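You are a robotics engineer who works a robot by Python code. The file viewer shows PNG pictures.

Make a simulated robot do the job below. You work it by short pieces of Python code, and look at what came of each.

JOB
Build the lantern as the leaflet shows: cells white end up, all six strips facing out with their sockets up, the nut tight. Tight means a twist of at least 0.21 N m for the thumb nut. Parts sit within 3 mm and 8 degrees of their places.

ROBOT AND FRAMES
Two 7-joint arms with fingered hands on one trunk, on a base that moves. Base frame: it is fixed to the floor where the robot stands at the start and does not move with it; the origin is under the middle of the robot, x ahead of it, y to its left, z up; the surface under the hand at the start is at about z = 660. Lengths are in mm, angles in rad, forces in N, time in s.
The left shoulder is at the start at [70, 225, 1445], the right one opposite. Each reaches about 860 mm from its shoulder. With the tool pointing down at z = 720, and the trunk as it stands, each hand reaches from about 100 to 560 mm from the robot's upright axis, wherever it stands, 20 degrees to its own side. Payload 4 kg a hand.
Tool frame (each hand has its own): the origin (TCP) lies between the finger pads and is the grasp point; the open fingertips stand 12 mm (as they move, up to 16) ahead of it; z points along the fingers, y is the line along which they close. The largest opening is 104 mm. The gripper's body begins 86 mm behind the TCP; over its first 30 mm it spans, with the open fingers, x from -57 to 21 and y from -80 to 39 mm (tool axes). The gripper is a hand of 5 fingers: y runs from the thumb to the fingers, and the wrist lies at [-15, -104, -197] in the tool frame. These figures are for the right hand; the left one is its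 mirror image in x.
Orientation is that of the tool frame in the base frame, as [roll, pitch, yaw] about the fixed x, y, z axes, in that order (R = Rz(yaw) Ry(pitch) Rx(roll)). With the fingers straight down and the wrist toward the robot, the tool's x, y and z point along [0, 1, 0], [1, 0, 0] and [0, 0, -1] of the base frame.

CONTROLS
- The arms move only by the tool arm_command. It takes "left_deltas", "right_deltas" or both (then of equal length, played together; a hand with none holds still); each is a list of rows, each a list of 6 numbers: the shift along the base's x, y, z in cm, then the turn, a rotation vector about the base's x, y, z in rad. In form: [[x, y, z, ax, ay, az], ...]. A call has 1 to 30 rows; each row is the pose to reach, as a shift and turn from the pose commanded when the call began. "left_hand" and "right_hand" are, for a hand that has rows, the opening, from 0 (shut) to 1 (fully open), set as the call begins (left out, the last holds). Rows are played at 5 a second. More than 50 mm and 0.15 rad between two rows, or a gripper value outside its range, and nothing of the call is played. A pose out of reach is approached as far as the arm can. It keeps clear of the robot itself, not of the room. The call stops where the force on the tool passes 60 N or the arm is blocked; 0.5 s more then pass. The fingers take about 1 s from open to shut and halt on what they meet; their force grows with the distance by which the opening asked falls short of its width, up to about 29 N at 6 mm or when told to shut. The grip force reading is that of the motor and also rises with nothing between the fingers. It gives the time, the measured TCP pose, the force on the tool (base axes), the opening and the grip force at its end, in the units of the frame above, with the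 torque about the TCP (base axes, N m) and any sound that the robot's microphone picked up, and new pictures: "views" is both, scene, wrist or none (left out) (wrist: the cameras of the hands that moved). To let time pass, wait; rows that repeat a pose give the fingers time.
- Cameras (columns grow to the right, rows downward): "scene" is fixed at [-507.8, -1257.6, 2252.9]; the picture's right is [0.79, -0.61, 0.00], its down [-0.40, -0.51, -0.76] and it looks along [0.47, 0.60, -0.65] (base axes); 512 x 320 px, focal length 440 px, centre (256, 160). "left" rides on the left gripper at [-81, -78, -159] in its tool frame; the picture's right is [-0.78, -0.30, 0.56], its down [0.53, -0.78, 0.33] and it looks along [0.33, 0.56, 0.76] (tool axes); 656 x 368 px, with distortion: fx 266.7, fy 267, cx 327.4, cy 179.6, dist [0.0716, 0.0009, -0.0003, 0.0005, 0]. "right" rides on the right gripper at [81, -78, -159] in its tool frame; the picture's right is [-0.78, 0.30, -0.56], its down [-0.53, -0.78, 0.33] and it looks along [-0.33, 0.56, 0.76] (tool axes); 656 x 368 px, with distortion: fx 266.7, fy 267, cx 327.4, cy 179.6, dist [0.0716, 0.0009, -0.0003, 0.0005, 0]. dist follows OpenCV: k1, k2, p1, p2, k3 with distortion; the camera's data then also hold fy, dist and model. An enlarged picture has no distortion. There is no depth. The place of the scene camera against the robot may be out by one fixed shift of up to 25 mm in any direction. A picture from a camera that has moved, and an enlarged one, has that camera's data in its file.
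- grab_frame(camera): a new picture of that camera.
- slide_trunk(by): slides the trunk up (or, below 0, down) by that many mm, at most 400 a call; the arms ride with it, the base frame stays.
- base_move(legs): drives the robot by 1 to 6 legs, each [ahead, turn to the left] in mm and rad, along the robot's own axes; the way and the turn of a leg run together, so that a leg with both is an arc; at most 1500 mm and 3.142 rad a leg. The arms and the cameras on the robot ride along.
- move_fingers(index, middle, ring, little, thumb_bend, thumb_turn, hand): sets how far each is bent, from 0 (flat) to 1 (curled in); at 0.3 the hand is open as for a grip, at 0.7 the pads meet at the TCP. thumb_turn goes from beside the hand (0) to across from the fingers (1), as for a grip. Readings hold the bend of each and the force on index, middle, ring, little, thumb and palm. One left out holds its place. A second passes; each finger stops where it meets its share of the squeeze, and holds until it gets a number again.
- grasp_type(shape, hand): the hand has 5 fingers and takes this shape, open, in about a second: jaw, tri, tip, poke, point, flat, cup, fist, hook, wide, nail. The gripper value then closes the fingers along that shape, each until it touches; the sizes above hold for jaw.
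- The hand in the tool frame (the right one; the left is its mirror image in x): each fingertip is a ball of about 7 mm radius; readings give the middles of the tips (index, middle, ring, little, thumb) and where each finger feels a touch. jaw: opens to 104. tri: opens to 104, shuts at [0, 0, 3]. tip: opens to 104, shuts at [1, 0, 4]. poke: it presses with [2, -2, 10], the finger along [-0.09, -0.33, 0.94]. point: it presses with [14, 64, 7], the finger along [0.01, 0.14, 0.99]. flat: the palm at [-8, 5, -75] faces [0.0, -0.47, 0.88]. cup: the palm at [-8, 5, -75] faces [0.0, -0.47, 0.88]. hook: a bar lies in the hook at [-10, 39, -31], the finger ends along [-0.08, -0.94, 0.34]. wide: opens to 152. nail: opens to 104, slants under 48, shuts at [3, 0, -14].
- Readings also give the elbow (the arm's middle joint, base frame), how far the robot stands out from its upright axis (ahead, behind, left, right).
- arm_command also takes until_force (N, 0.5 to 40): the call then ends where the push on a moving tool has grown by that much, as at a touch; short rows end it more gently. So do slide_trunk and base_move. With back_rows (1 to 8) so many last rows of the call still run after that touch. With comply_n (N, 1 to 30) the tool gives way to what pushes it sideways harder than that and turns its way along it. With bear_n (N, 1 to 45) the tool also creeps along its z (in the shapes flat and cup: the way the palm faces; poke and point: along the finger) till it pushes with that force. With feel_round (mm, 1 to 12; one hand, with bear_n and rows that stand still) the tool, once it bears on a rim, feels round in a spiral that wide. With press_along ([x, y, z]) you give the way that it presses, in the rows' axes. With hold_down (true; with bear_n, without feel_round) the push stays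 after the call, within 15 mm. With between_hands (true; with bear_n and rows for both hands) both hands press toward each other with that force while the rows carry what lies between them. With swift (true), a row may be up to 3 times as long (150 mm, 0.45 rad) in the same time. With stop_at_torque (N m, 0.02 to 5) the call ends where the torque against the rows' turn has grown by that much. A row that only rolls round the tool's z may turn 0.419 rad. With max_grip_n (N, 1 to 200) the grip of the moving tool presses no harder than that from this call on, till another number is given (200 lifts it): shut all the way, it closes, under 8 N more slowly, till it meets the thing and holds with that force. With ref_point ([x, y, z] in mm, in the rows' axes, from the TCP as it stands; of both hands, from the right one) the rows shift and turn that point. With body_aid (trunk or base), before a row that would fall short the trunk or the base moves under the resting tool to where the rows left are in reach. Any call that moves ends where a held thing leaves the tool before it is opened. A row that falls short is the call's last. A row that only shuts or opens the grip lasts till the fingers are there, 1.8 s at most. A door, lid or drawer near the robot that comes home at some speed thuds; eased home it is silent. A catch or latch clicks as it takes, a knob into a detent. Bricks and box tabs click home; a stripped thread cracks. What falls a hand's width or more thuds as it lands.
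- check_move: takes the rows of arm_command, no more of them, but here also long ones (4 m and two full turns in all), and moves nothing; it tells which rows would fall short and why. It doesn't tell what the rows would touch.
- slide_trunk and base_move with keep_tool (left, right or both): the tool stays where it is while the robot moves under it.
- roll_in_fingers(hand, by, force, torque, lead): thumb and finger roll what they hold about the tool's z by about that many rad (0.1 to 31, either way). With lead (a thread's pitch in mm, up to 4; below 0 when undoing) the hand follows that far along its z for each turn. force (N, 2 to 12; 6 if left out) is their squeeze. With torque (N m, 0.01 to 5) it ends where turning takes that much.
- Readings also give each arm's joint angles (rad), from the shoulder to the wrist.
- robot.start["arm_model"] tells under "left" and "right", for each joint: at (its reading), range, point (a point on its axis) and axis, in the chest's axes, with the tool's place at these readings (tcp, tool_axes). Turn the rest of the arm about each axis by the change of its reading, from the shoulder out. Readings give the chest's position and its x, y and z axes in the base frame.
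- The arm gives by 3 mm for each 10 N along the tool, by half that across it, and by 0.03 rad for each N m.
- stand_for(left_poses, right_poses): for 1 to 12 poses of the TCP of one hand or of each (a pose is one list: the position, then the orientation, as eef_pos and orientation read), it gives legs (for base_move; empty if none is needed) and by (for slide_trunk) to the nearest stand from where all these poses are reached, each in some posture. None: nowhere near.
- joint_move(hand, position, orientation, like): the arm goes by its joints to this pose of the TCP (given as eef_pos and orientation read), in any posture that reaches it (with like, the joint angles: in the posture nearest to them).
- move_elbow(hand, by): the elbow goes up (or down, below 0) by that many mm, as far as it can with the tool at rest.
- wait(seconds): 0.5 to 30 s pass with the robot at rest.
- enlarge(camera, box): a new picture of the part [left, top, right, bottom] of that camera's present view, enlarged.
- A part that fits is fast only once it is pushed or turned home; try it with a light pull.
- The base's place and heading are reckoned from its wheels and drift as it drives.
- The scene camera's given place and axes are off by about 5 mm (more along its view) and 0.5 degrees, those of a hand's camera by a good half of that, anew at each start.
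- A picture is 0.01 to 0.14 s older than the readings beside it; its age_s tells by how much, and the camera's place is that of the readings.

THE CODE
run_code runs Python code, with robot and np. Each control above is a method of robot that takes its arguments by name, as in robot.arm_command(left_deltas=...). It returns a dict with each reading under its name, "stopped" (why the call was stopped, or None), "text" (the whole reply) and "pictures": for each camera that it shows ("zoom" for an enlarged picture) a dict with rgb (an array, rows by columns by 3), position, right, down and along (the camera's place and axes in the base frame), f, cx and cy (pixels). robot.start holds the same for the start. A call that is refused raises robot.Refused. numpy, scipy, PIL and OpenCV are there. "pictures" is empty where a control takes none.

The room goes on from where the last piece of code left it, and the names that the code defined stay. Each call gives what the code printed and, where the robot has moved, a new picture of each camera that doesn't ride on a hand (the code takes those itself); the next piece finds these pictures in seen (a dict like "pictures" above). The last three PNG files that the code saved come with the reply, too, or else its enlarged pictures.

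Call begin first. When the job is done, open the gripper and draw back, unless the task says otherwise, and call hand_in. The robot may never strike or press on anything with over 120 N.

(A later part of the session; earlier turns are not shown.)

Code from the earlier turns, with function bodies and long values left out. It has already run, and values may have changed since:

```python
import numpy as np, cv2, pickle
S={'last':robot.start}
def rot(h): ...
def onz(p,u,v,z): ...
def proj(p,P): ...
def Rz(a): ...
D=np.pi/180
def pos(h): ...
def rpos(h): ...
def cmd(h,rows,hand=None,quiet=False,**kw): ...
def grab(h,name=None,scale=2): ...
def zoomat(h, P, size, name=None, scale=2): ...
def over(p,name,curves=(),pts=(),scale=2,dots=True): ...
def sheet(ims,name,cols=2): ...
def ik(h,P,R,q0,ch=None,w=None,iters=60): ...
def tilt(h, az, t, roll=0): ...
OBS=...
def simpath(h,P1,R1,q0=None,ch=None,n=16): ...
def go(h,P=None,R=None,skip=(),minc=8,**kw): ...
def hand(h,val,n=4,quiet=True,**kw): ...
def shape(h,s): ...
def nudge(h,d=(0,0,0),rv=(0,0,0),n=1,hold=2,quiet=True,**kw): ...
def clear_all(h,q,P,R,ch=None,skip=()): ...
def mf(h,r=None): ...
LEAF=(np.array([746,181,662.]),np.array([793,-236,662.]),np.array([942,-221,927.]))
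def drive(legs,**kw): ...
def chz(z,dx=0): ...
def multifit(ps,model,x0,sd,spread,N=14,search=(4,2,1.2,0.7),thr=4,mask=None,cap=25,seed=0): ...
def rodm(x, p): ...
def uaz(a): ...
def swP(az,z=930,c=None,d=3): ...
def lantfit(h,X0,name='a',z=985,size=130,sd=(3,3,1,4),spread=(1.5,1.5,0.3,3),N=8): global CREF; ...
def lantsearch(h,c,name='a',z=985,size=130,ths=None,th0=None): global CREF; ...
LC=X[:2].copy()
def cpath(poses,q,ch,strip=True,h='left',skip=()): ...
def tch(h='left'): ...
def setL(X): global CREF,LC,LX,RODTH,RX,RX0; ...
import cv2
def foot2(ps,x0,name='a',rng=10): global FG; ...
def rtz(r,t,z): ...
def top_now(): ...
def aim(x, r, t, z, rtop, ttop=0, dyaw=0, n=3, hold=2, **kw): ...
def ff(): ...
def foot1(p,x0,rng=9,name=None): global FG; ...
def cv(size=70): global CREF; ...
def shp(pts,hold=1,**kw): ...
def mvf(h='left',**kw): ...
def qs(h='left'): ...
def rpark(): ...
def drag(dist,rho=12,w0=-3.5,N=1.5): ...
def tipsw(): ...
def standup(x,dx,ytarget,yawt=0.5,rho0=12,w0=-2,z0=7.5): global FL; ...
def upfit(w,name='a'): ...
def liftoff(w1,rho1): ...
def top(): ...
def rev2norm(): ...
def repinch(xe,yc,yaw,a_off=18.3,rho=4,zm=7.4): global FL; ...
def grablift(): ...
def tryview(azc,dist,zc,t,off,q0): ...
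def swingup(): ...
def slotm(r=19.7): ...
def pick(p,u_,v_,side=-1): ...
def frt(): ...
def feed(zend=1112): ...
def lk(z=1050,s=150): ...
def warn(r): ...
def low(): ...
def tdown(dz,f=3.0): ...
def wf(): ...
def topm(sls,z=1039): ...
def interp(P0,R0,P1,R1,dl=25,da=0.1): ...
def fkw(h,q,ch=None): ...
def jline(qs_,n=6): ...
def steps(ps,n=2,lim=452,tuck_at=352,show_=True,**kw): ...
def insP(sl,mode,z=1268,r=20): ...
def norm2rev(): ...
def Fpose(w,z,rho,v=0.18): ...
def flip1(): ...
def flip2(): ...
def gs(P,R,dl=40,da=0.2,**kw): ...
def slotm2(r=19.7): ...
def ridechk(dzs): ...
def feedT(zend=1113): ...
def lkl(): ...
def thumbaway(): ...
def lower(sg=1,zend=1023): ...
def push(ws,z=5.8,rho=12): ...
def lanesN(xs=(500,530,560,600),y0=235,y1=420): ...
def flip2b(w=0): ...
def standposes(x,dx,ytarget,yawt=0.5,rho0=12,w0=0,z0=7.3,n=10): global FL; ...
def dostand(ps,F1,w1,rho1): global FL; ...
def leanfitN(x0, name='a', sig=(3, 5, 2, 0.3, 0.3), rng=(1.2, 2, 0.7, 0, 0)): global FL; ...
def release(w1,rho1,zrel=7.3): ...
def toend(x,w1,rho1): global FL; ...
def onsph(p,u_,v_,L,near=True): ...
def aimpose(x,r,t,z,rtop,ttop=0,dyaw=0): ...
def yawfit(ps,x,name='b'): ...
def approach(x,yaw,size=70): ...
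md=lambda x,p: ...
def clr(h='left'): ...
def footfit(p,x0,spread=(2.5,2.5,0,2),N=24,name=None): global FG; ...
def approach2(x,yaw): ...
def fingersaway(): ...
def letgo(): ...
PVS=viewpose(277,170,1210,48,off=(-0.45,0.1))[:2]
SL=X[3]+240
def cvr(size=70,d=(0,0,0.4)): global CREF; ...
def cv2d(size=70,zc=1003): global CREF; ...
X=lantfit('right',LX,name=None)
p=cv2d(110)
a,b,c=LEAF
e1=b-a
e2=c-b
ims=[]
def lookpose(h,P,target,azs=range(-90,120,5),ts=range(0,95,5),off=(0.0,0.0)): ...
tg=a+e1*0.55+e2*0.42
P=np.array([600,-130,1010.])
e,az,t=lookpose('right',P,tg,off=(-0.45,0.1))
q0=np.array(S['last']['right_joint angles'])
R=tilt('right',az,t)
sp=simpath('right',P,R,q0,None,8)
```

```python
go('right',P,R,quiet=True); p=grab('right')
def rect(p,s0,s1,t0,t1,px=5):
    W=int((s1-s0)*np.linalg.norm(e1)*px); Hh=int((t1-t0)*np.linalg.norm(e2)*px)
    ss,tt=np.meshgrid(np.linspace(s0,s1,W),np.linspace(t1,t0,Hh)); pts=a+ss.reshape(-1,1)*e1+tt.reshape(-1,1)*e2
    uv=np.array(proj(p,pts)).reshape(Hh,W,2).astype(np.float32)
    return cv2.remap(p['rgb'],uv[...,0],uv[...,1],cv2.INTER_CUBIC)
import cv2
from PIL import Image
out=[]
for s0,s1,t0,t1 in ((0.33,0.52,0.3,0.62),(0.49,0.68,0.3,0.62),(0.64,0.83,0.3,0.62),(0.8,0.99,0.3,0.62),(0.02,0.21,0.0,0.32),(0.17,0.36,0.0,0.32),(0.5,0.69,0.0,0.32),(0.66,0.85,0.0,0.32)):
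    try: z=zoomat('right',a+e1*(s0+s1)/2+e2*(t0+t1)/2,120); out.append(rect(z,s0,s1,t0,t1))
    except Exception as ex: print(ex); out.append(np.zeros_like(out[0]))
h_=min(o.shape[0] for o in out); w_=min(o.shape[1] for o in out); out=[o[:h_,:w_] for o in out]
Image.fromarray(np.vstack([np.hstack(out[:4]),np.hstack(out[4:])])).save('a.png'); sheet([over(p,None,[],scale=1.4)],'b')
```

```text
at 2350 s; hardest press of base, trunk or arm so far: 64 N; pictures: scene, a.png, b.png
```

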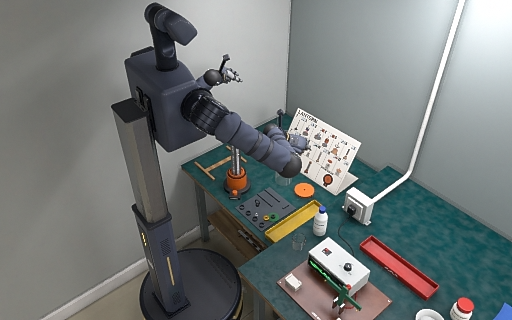

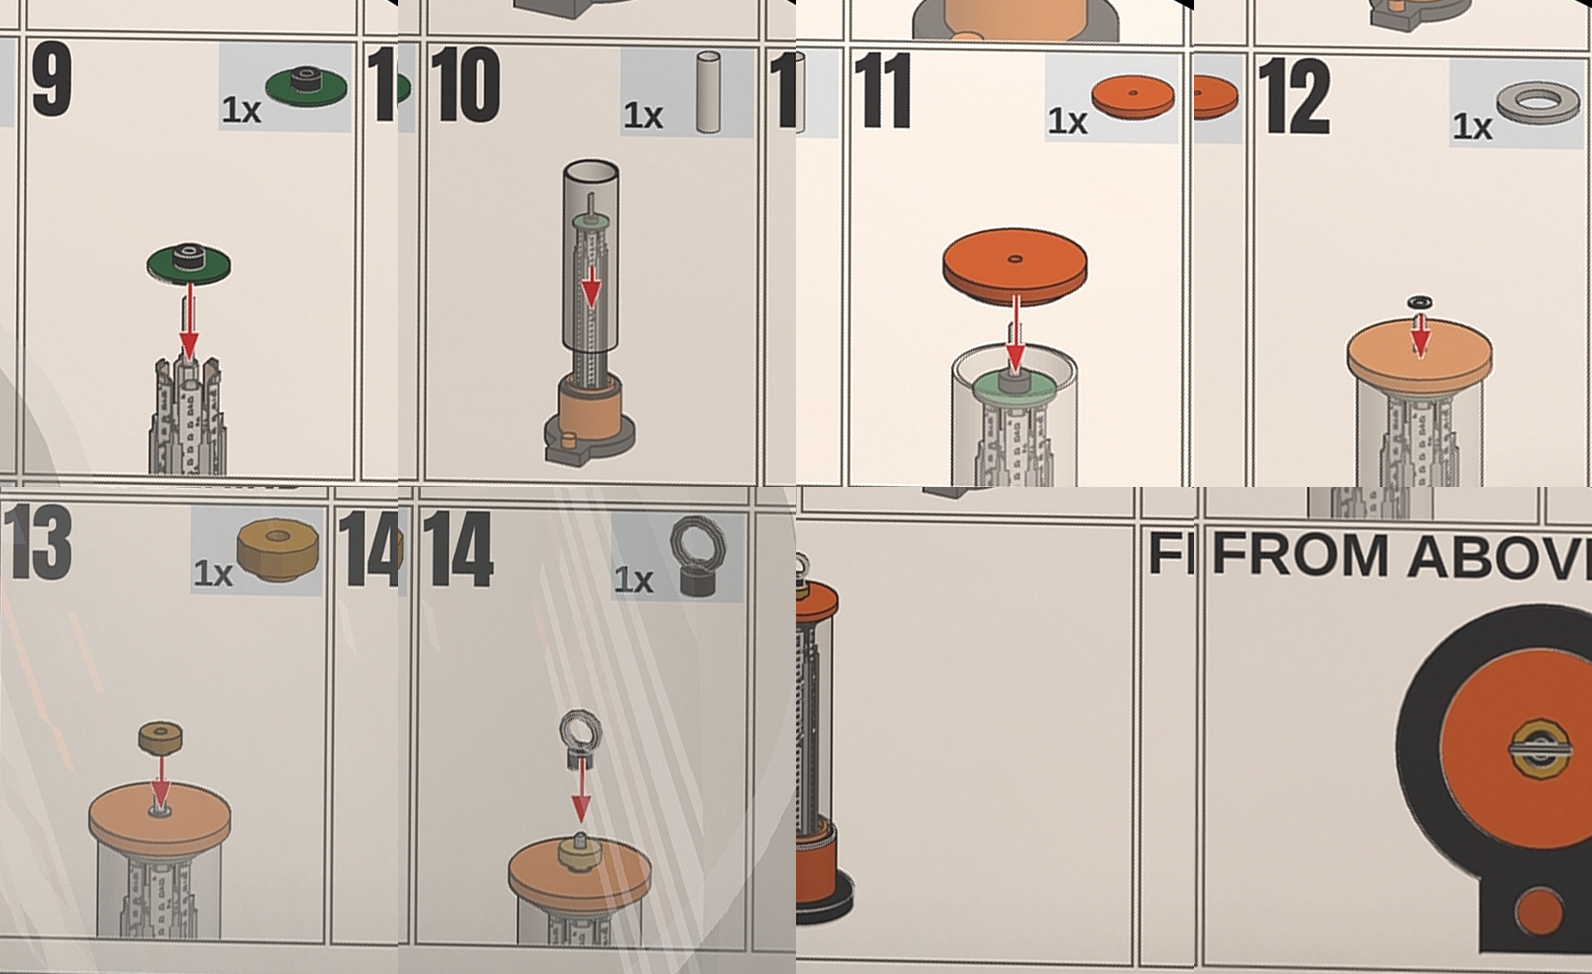

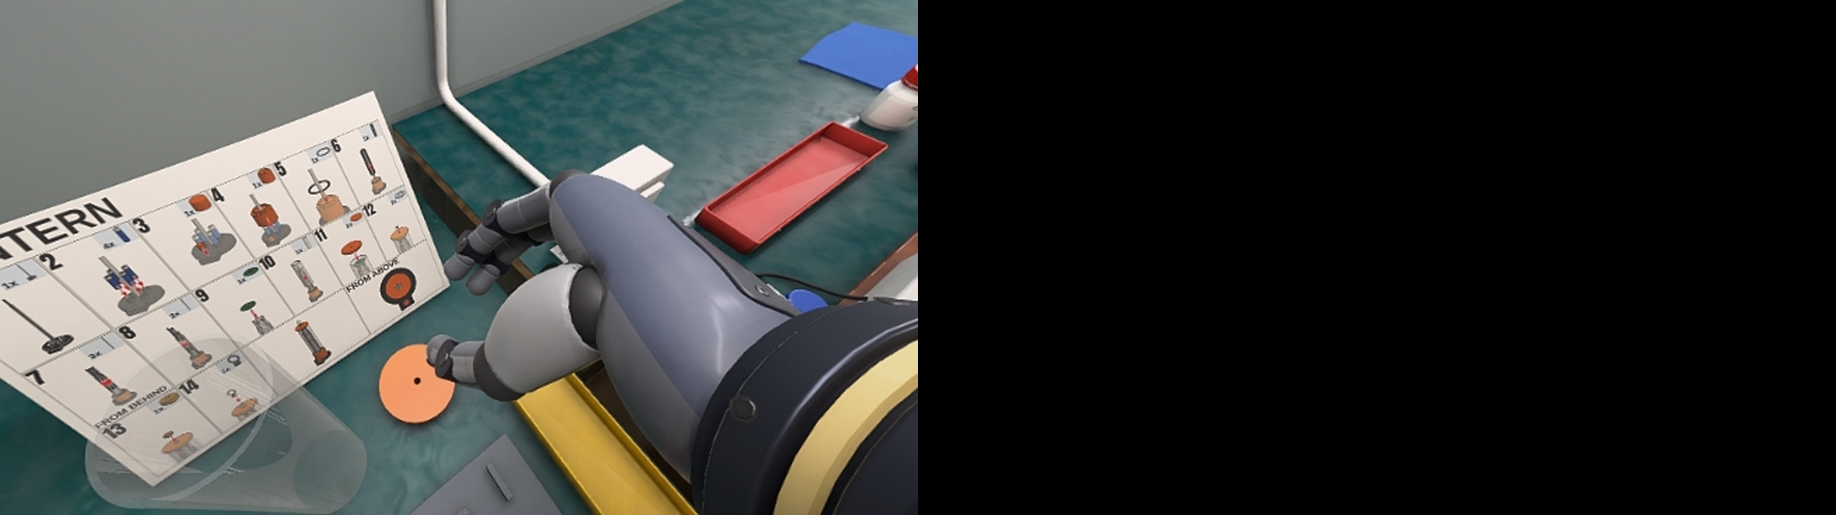

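```python
go('right',[440,-60,1100],tilt('right',85,50),quiet=True)
go('right',[445,20,1043],tilt('right',100,48),quiet=True)
X=lantsearch('right',LC,size=110,ths=[14,17.6,21],name=None); setL([X[0],X[1],1004.3,X[3]]); OBS['strips']=(*LC,27,660,1043)
z=zoomat('right',np.r_[LC+30*uaz(228)[:2],690],200)
def ring(c,r,z,n=60): return np.array([np.r_[np.array(c)[:2]+r*uaz(a_)[:2],z] for a_ in np.linspace(0,360,n)])
sheet([over(z,None,[ring(LC,70,682),ring(LC+82*uaz(228)[:2],11,700)],scale=1.4),over(grab('right'),None,[],scale=1.4)],'a')
```

```text
[(np.float32(23.0), [429.1, 126.3, 1004.1, 17.6]), (np.float32(23.0), [429.1, 126.3, 1004.1, 17.7]), (np.float32(22.1), [429.2, 126.3, 1006.6, 17.6]), (np.float32(22.1), [429.2, 126.3, 1006.6, 17.6]), (np.float32(22.0), [429.2, 126.3, 1006.5, 17.6])]
   edgefit [ 429.14  126.26 1004.1    17.66] inl [24, 24, 24, 6, 5, 24, 21, 22, 6, 6, 24, 23]
at 2354 s; hardest press of base, trunk or arm so far: 64 N; pictures: scene, a.png
```

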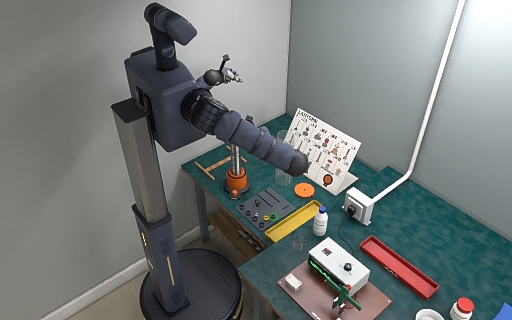

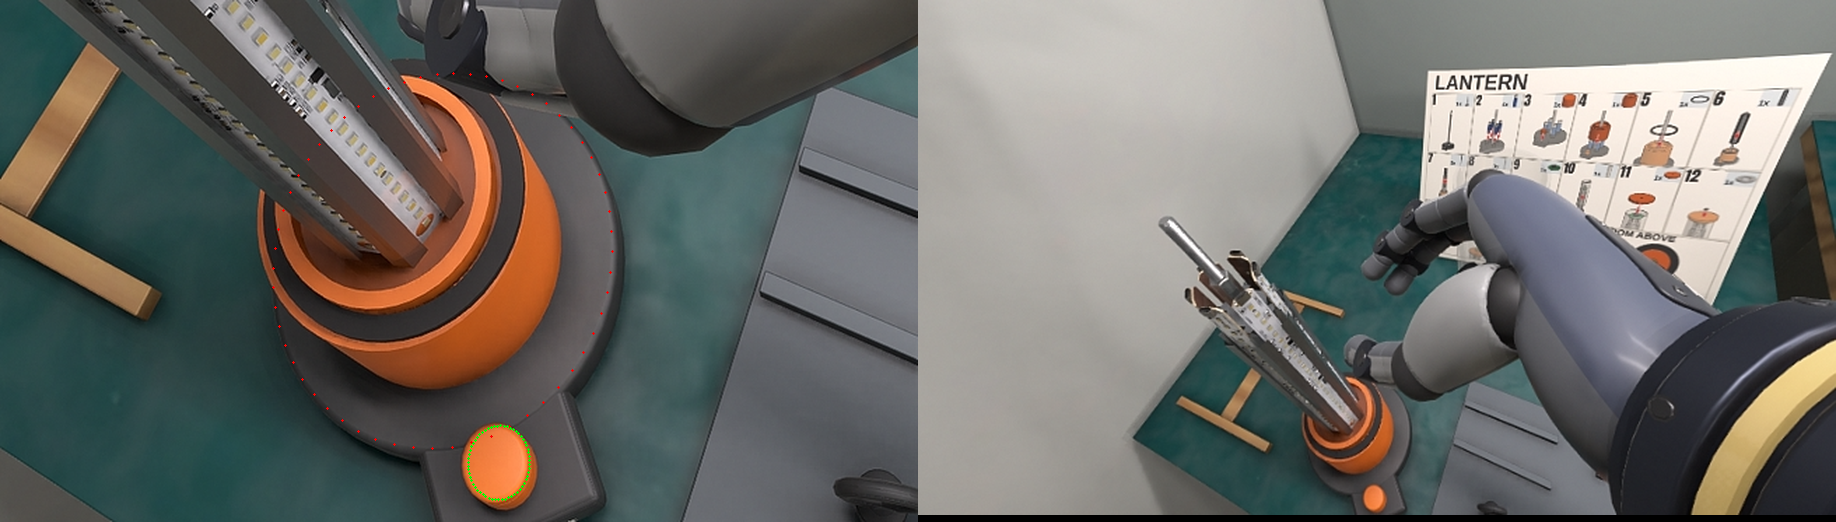

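```python
hand('right',0.8,5); az0=LX[3]+90; R=tilt('right',az0,78); SK=('core','strips','rod')
go('right',swP(az0,905,d=80),R,quiet=True); qs('right')
q0=np.array(S['last']['right_joint angles']); cpath([(swP(az0,905),R),(swP(az0-42,905),tilt('right',az0-42,78))],q0,None,strip=False,h='right')
go('right',swP(az0,905,d=25),R,skip=SK,quiet=True,until_force=3); go('right',swP(az0,905),R,skip=SK,quiet=True,until_force=3); tch('right')
T=[rpos('right')+rot('right')@np.array(t) for t in S['last']['right_fingertips']]; print([np.round([(t[:2]-LC)@uaz(az0)[:2],(t[:2]-LC)@uaz(az0-90)[:2],t[2]],1) for t in T])
sheet([over(zoomat('right',np.r_[LC,905],130),None,[],scale=1.4)],'a')
```

```text
[231.9, -293.5, 1148.3] [0.405, 0.264, -1.175, 0.81, -0.218, 0.747, 2.059] out 374.0
[430. 123. 905.] [ 0.37  0.14 -1.18  0.81 -0.23  0.63  2.01] [ 222. -255. 1138.] err 0.000 m 0.54 {'rod': 31, 'core': 11, 'strips': 12} strip {}
[428. 124. 905.] [-0.2  -0.21 -0.42  1.03 -0.13  0.45  1.28] [  51. -150. 1124.] err 0.000 m 0.19 {'rod': 31, 'core': 11, 'strips': 12} strip {}
   tips [[7.7, 48.3, 4.2], [-8.5, 49.3, 4.8]] [0.6, -49.4, 3.6] touch None ff [0.0, 0.0, 0.0, 0.1, 0.1, 0.0]
[array([  1.7,  48. , 910.5]), array([ -1. ,  48.9, 894.5]), array([-63.7,  -8.4, 890.6]), array([-72.1,  -8.3, 882.1]), array([ -0.3, -49.8, 904.5])]
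at 2361 s; hardest press of base, trunk or arm so far: 64 N; pictures: scene, a.png
```

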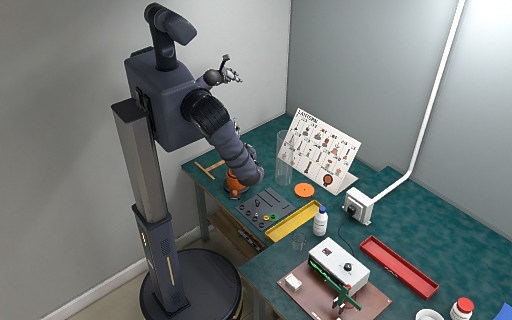

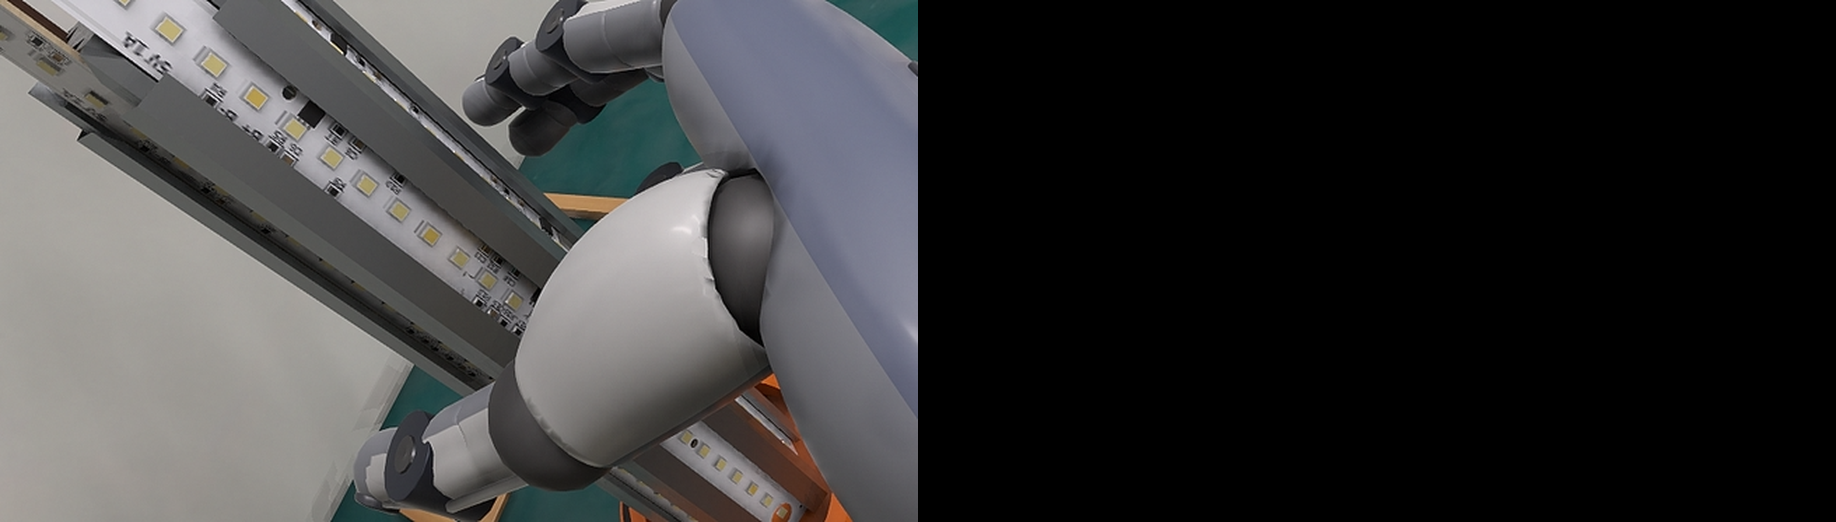

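```python
ridechk([-130]); 
for dz in (-80,-130):
    ch=chz(S['last']['chest position'][2]+dz); q=ik('right',pos('right'),rot('right'),np.array(S['last']['right_joint angles']),ch)[0]
    cpath([(swP(az0,905),R),(swP(az0-42,905),tilt('right',az0-42,78))],q,ch,strip=False,h='right')
```

```text
-130 [{'rod': 53}, {'rod': 31, 'base': 51, 'cells': -9, 'core': 11, 'tab': 46, 'strips': 12, 'table': 69}]
[430. 123. 905.] [ 0.41  0.34 -1.25  1.27 -0.23  0.34  2.15] [ 228. -319. 1073.] err 0.000 m 0.74 {'rod': 31, 'core': 11, 'strips': 12} strip {}
[428. 124. 905.] [-0.35 -0.22 -0.43  1.45 -0.46  0.18  1.54] [   1. -147. 1055.] err 0.000 m 0.18 {'rod': 31, 'core': 11, 'strips': 12} strip {}
[430. 123. 905.] [ 0.48  0.42 -1.3   1.48 -0.23  0.2   2.24] [ 241. -345. 1040.] err 0.000 m 0.76 {'rod': 31, 'core': 11, 'strips': 12} strip {}
[428. 124. 905.] [-0.39 -0.18 -0.5   1.65 -0.68  0.02  1.78] [ -12. -158. 1007.] err 0.000 m 0.22 {'rod': 31, 'core': 11, 'strips': 12} strip {}
at 2361 s; hardest press of base, trunk or arm so far: 64 N; pictures: none, as the robot has not moved
```

```python
def turnrows(h,c,ang,n):
    P0=pos(h); c=np.r_[c[:2],P0[2]]
    return [[float(v) for v in np.r_[(c+Rz(ang*D*k/n)@(P0-c)-P0)/10,0,0,ang*D*k/n]] for k in range(1,n+1)]
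t=robot.check_move(right_deltas=turnrows('right',LC,-46,12))['text']; print(t[:500])
if t.startswith('every'):
    hand('right',0.52,4,max_grip_n=5); tch('right'); hand('right',0.0,8,max_grip_n=6); tch('right'); print(mf('right'))
    hand('right',0.0,6,max_grip_n=22); tch('right'); print(mf('right'),S['last']['right_ft_torque'] if 'right_ft_torque' in S['last'] else [k for k in S['last'] if 'torq' in k])
    sheet([over(zoomat('right',np.r_[LC,905],130),None,[],scale=1.4)],'a')
```

```text
every row is in reach
right fingertips at the last pose, as now bent (base frame): [[473.0, 106.0, 912.0], [472.0, 102.0, 895.0], [393.0, 74.0, 892.0], [389.0, 67.0, 882.0], [385.0, 150.0, 904.0]]
   tips [[8.2, 35.3, 4.1], [-8.5, 33.2, 3.7]] [-0.4, -35.3, 3.2] touch None ff [0.0, 0.0, 0.0, 0.0, 0.0, 0.0]
   tips [[9.6, 27.2, 4.1], [-7.8, 28.9, 3.9]] [0.3, -27.8, 3.6] touch [[8.5, 22.8, 4.4], [-9.7, 24.5, 1.7], None, None, [-0.2, -21.7, -1.5]] ff [4.8, 2.6, 0.0, 0.1, 4.6, 0.0]
[1.16 0.64 0.04]
   tips [[9.0, 23.9, 3.9], [-8.8, 24.1, 2.9]] [0.5, -21.5, 1.8] touch [[12.4, 24.6, 8.7], [-6.8, 23.5, 3.9], None, None, [0.3, -19.6, 2.1]] ff [11.6, 8.8, 0.0, 0.1, 19.2, 0.0]
[0.7  2.06 0.02] ['left_wrist_torque', 'right_wrist_torque']
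at 2367 s; hardest press of base, trunk or arm so far: 64 N; pictures: scene, a.png
```

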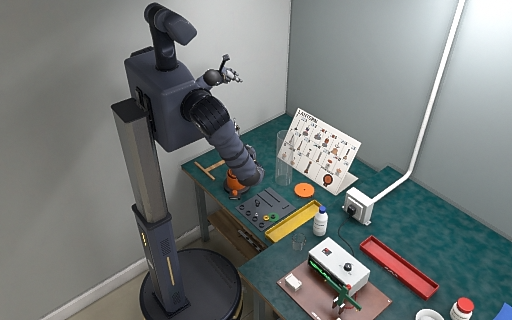

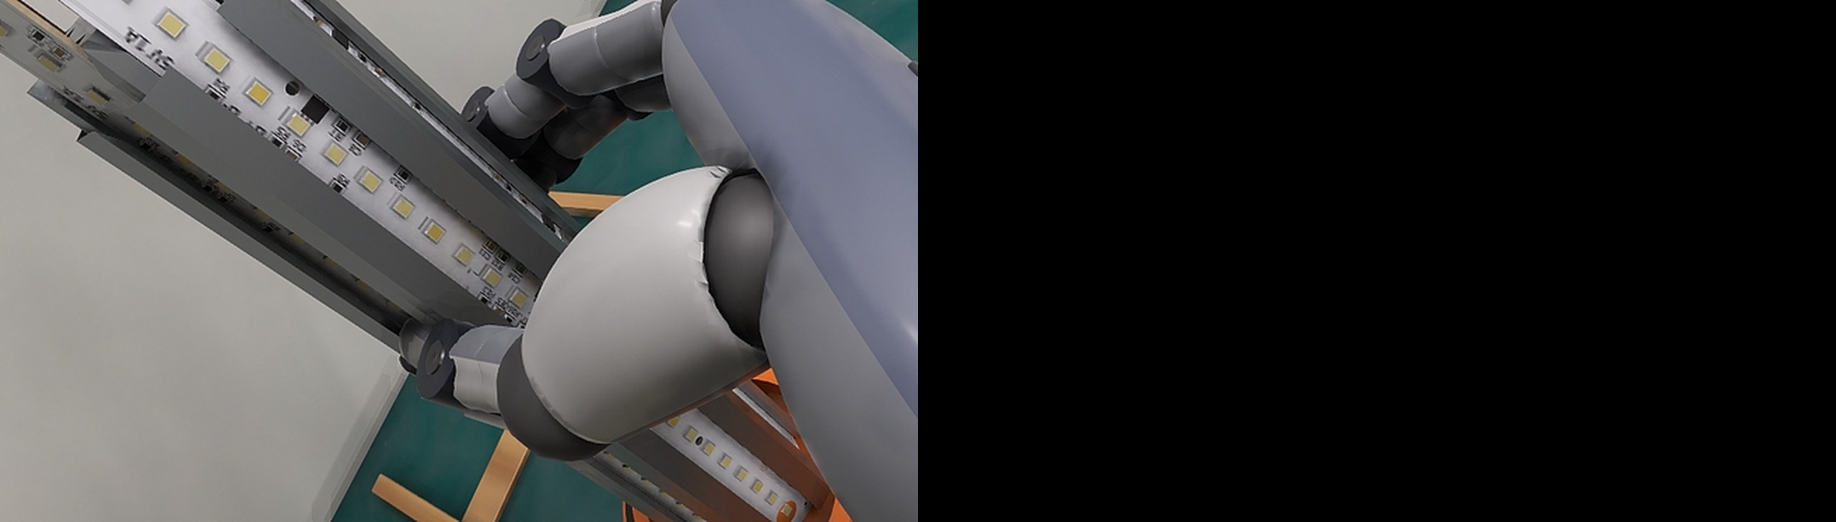

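```python
def tabaz(cam='right'):
    z=zoomat(cam,np.r_[LC+40*uaz(205)[:2],690],240); return z
rows=turnrows('right',LC,-15,10); r=cmd('right',rows+[rows[-1]],quiet=True); warn(r); tch('right'); print(mf('right'),r['right_wrist_torque'],r['stopped'])
sheet([over(zoomat('right',np.r_[LC,905],130),None,[],scale=1.4),over(zoomat('scene',np.r_[LC-[4,23],800],500),None,[],scale=1.4)],'a')
```

```text
tips [[7.8, 21.3, 3.5], [-9.2, 22.5, 4.7]] [-1.6, -20.5, 1.9] touch [[9.4, 21.6, 4.1], [-9.5, 23.1, 3.6], None, None, [-0.5, -19.8, 3.1]] ff [11.8, 10.8, 0.1, 0.0, 22.8, 0.0]
[ 0.3  3.9 -0.4] [0.0, 0.04, 0.22] None
at 2369 s; hardest press of base, trunk or arm so far: 64 N; pictures: scene, a.png
```

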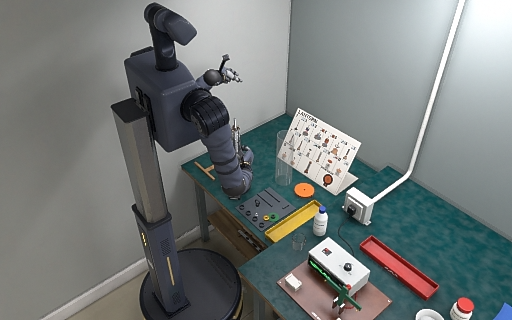

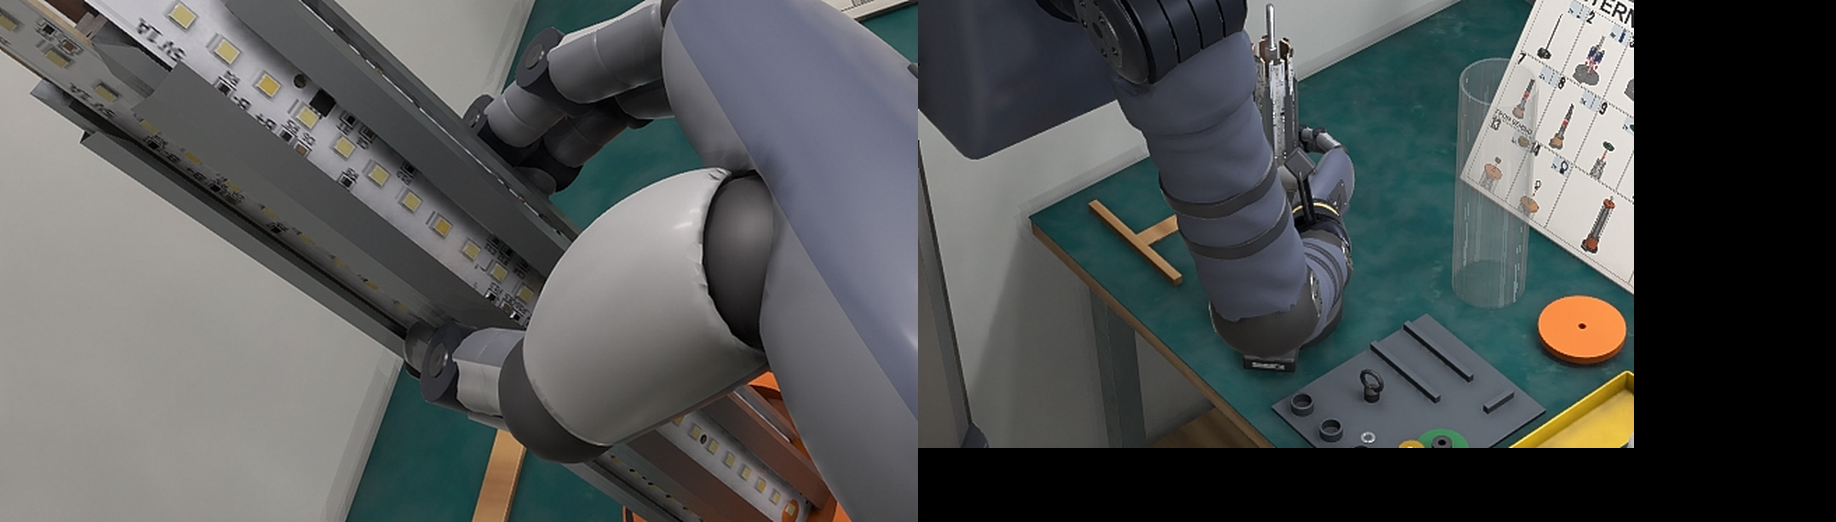

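```python
cc=LC.copy()
for k in range(4):
    for it in range(2):
        F=mf('right'); F[2]=0
        if np.linalg.norm(F)>1.6: d=np.clip(F*0.35,-1.5,1.5); nudge('right',d,hold=2); cc=cc+d[:2]
    rows=turnrows('right',cc,-7.5,5); r=cmd('right',rows+[rows[-1]]*2,quiet=True); warn(r); print(k,mf('right'),r['right_wrist_torque'],r['right_finger forces'],r['stopped'],cc.round(1))
    if r['stopped']: break
qs('right'); sheet([over(zoomat('right',np.r_[LC,905],130),None,[],scale=1.4),over(zoomat('scene',np.r_[LC-[4,23],800],500),None,[],scale=1.4)],'a')
```

```text
0 [-0.4  -3.13  0.09] [-0.02, 0.15, 0.53] [12.9, 12.4, 0.1, 0.0, 33.7, 0.1] None [429.2 127.6]
1 [ 1.68 -2.49  1.58] [0.0, 0.44, 1.58] [18.9, 20.3, 0.1, 0.0, 58.2, 0.1] None [429.7 126. ]
2 [ 0.61 -7.51  3.48] [-0.02, 0.07, 0.46] [6.4, 6.0, 0.0, 0.0, 22.0, 0.0] None [430.3 125.1]
3 [-0.32 -4.3   0.55] [0.03, 0.07, 0.41] [12.8, 12.6, 0.0, 0.1, 27.9, 0.0] None [430.8 122.5]
     [58.8, -173.2, 1116.5] [-0.164, -0.127, -0.586, 1.045, 0.319, 0.468, 0.988] out 373.0
at 2381 s; hardest press of base, trunk or arm so far: 64 N; pictures: scene, a.png
```

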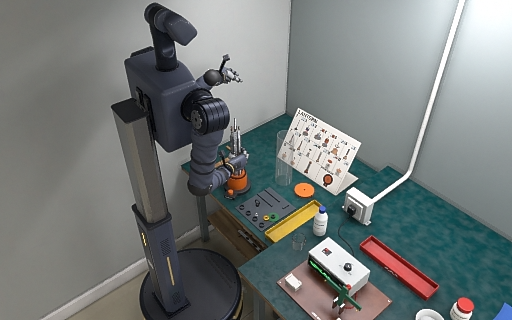

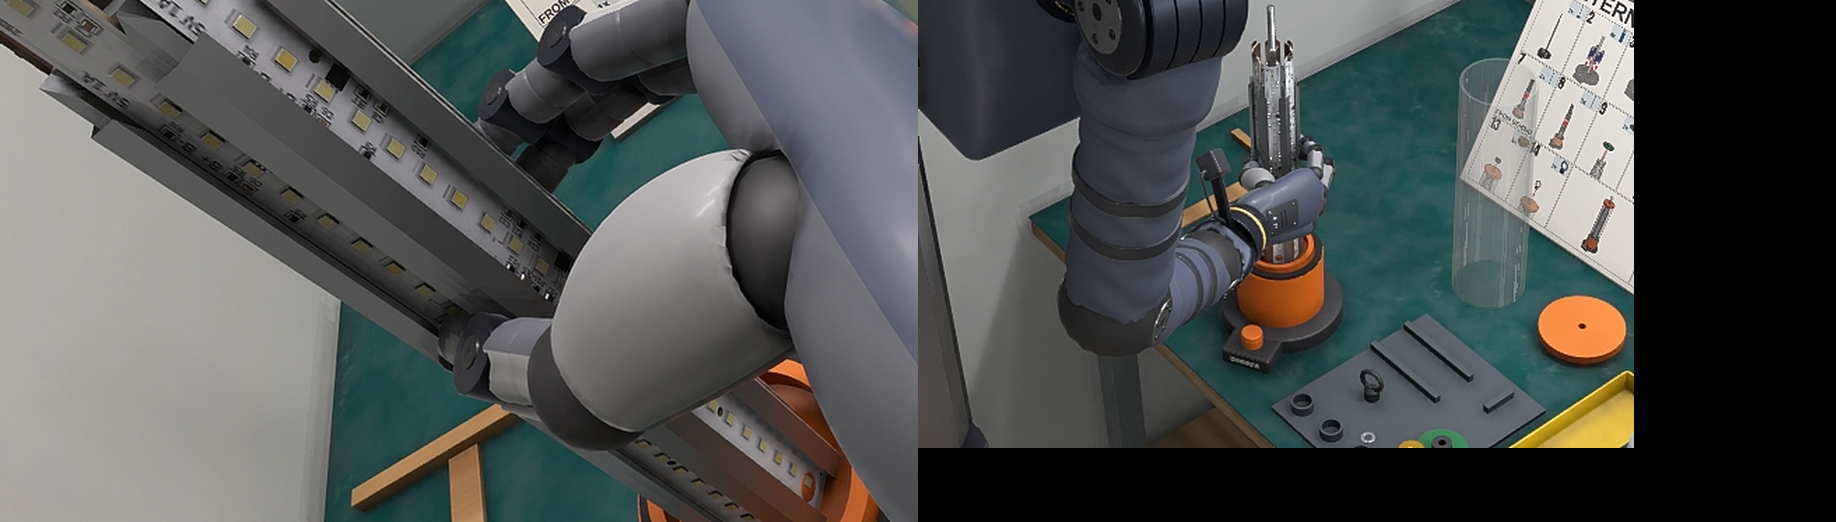

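```python
rows=turnrows('right',cc,2.5,2); r=cmd('right',rows+[rows[-1]]*2,quiet=True); print(mf('right'),r['right_wrist_torque'],r['right_finger forces'])
for it in range(4):
    F=mf('right')
    if np.linalg.norm(F)>1.3: d=np.clip(F*0.3,-1.2,1.2); r=nudge('right',d,hold=2); print(mf('right'),r['right_wrist_torque'],r['right_finger forces'])
hand('right',0.0,4,max_grip_n=8); tch('right'); hand('right',0.0,4,max_grip_n=3); tch('right'); r=hand('right',0.55,5); tch('right'); print(mf('right')); hand('right',0.8,4)
sheet([over(zoomat('right',np.r_[LC,935],180),None,[],scale=1.4),over(zoomat('scene',np.r_[LC-[4,23],800],500),None,[],scale=1.4)],'a')
```

```text
[-0.85 -2.83  0.68] [-0.03, 0.02, 0.17] [12.1, 12.2, 0.0, 0.0, 24.7, 0.1]
[ 0.13 -1.83  0.05] [0.06, 0.07, 0.17] [11.9, 12.0, 0.0, 0.0, 23.8, 0.1]
[-0.14 -1.09 -0.14] [0.04, 0.11, 0.17] [12.0, 11.8, 0.0, 0.0, 24.0, 0.0]
   tips [[8.6, 23.6, 5.5], [-7.7, 24.7, 4.9]] [-3.8, -22.4, 3.3] touch [[9.3, 22.5, 4.0], [-8.5, 23.6, 4.8], None, None, [-3.6, -22.4, 3.8]] ff [6.8, 5.0, 0.0, 0.0, 14.2, 0.0]
   tips [[8.6, 23.6, 5.5], [-8.1, 26.2, 4.4]] [-3.9, -24.0, 3.1] touch [[8.8, 23.0, 3.6], [-7.1, 24.3, 3.8], None, None, [-1.7, -23.2, 4.6]] ff [4.1, 3.6, 0.0, 0.0, 11.4, 0.0]
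   tips [[8.9, 35.4, 3.7], [-8.9, 35.8, 3.7]] [-0.3, -35.5, 3.1] touch None ff [0.1, 0.0, 0.1, 0.0, 0.1, 0.0]
[ 0.18 -0.74  0.15]
at 2389 s; hardest press of base, trunk or arm so far: 64 N; pictures: scene, a.png
```

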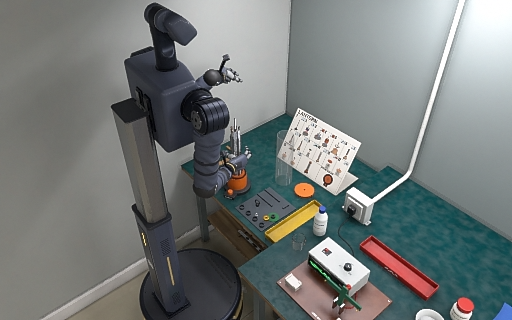

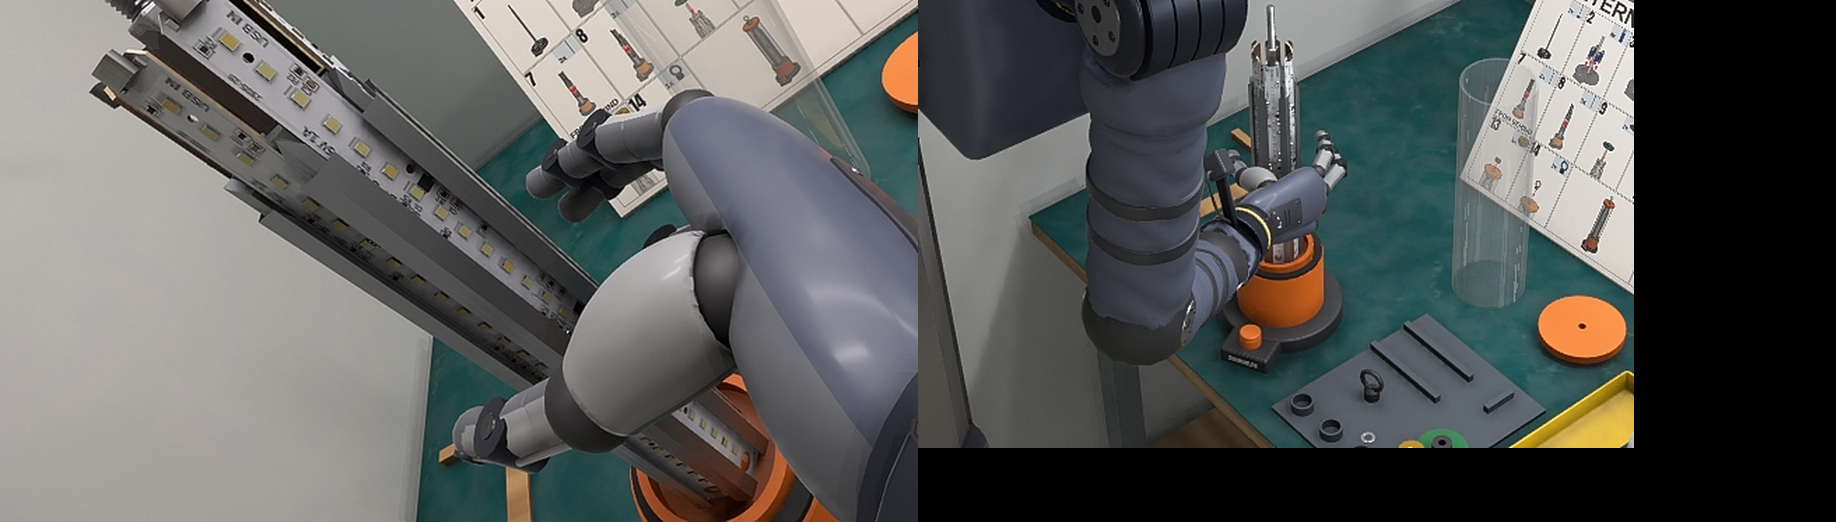

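```python
azn=az0-42.5; go('right',pos('right')-uaz(azn)*75,skip=SK,quiet=True); hand('right',0.3,3)
go('right',[440,15,1043],tilt('right',100,48),quiet=True)
X=lantsearch('right',cc,size=110,name='b')
z=zoomat('right',np.r_[X[:2]+30*uaz(210)[:2],690],220); z2=zoomat('right',np.r_[X[:2],1030],60)
sheet([over(z,None,[ring(X[:2],70,682)]+[ring(X[:2]+82*uaz(a_)[:2],11,700,24) for a_ in (228,207,186)],scale=1.4),over(z2,None,[],scale=1.4)],'a')
```

```text
[(np.float32(20.0), [429.8, 124.1, 1004.5, -7.3]), (np.float32(20.0), [429.8, 124.1, 1004.5, 52.7]), (np.float32(20.0), [429.8, 124.1, 1004.5, 52.7]), (np.float32(20.0), [429.8, 124.1, 1004.5, -7.3]), (np.float32(20.0), [429.8, 124.2, 1004.4, 52.7])]
   edgefit [ 429.83  124.13 1004.54   -7.31] inl [22, 24, 18, 21, 6, 5, 24, 23, 17, 24, 6, 6]
at 2394 s; hardest press of base, trunk or arm so far: 64 N; pictures: scene, b.png, a.png
```

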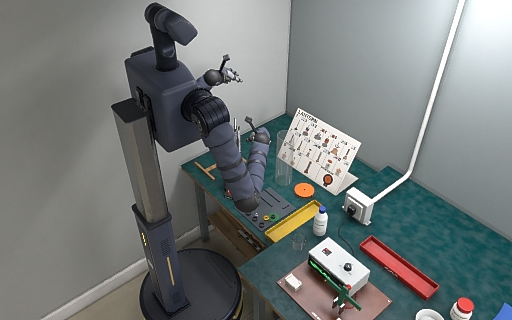

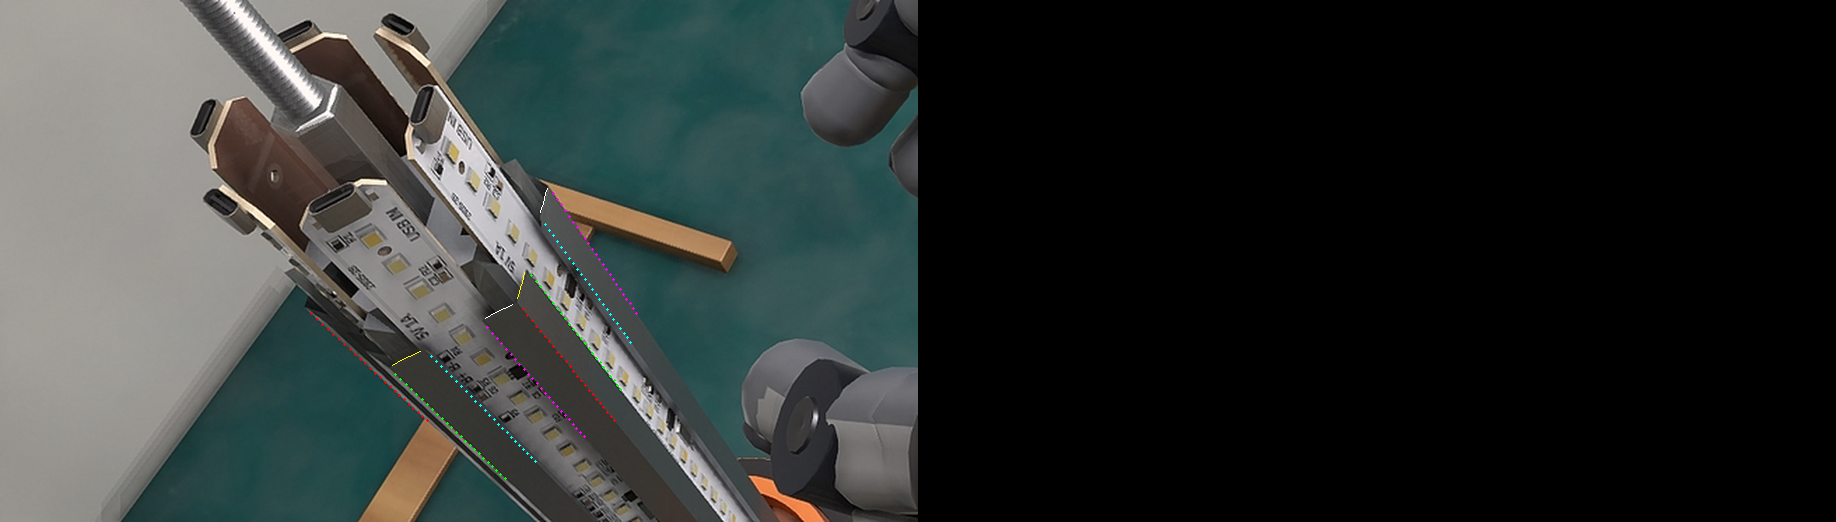

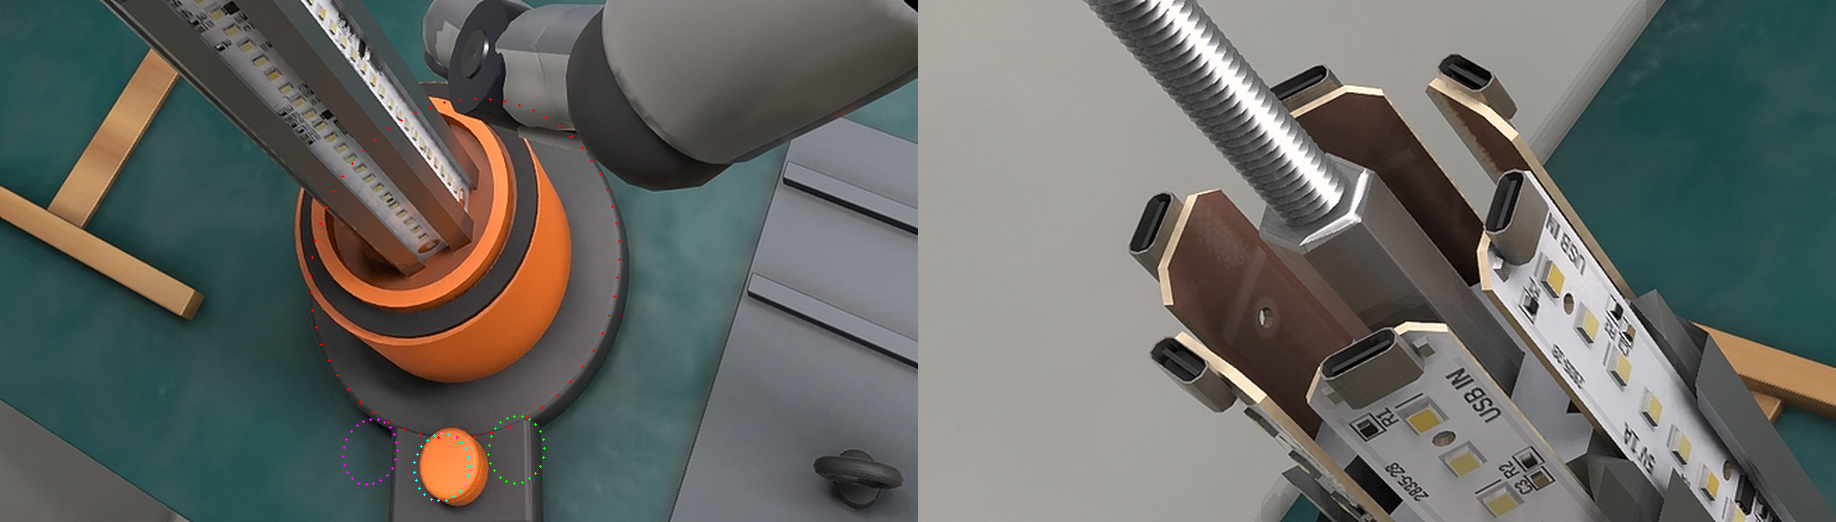

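```python
pts=np.array([onz(z2,(u-918)/1.4,v/1.4,1042.7)[:2] for u,v in ((1369,170),(1362,222),(1306,250),(1261,234))])
d=np.diff(pts,axis=0); print(pts.round(1),np.linalg.norm(d,axis=1).round(2),(np.degrees(np.arctan2(d[:,1],d[:,0]))+90)%60)
RODTH=-2; xr=multifit([z2],lambda x,p:[s_[:9] if len(s_)==24 and abs(s_[0,2]-s_[-1,2])>30 else s_ for s_ in rodm(x,p)[3:]],[X[0],X[1],1094.5,1043.5,-2],(2,2,0.01,1,4),(1,1,0,0.5,3),N=20,search=(1,0.6,0.3),thr=5)
print(xr); sheet([over(z2,None,[s_[:9] if len(s_)==24 and abs(s_[0,2]-s_[-1,2])>30 else s_ for s_ in rodm(xr,z2)[3:]],scale=2.0)],'a')
```

```text
[[435.2 119.9]
 [429.3 115.6]
 [424.1 119.4]
 [423.9 126.2]] [7.29 6.44 6.87] [ 6.18 54.15  1.8 ]
   scores [1106, 1101, 1098, 1098, 1090, 1084]
   edgefit [ 430.1   124.7  1094.5  1043.77   -1.56] inl [8, 5, 9, 9, 5, 6, 6]
[ 430.1   124.7  1094.5  1043.77   -1.56]
at 2394 s; hardest press of base, trunk or arm so far: 64 N; pictures: none, as the robot has not moved
```

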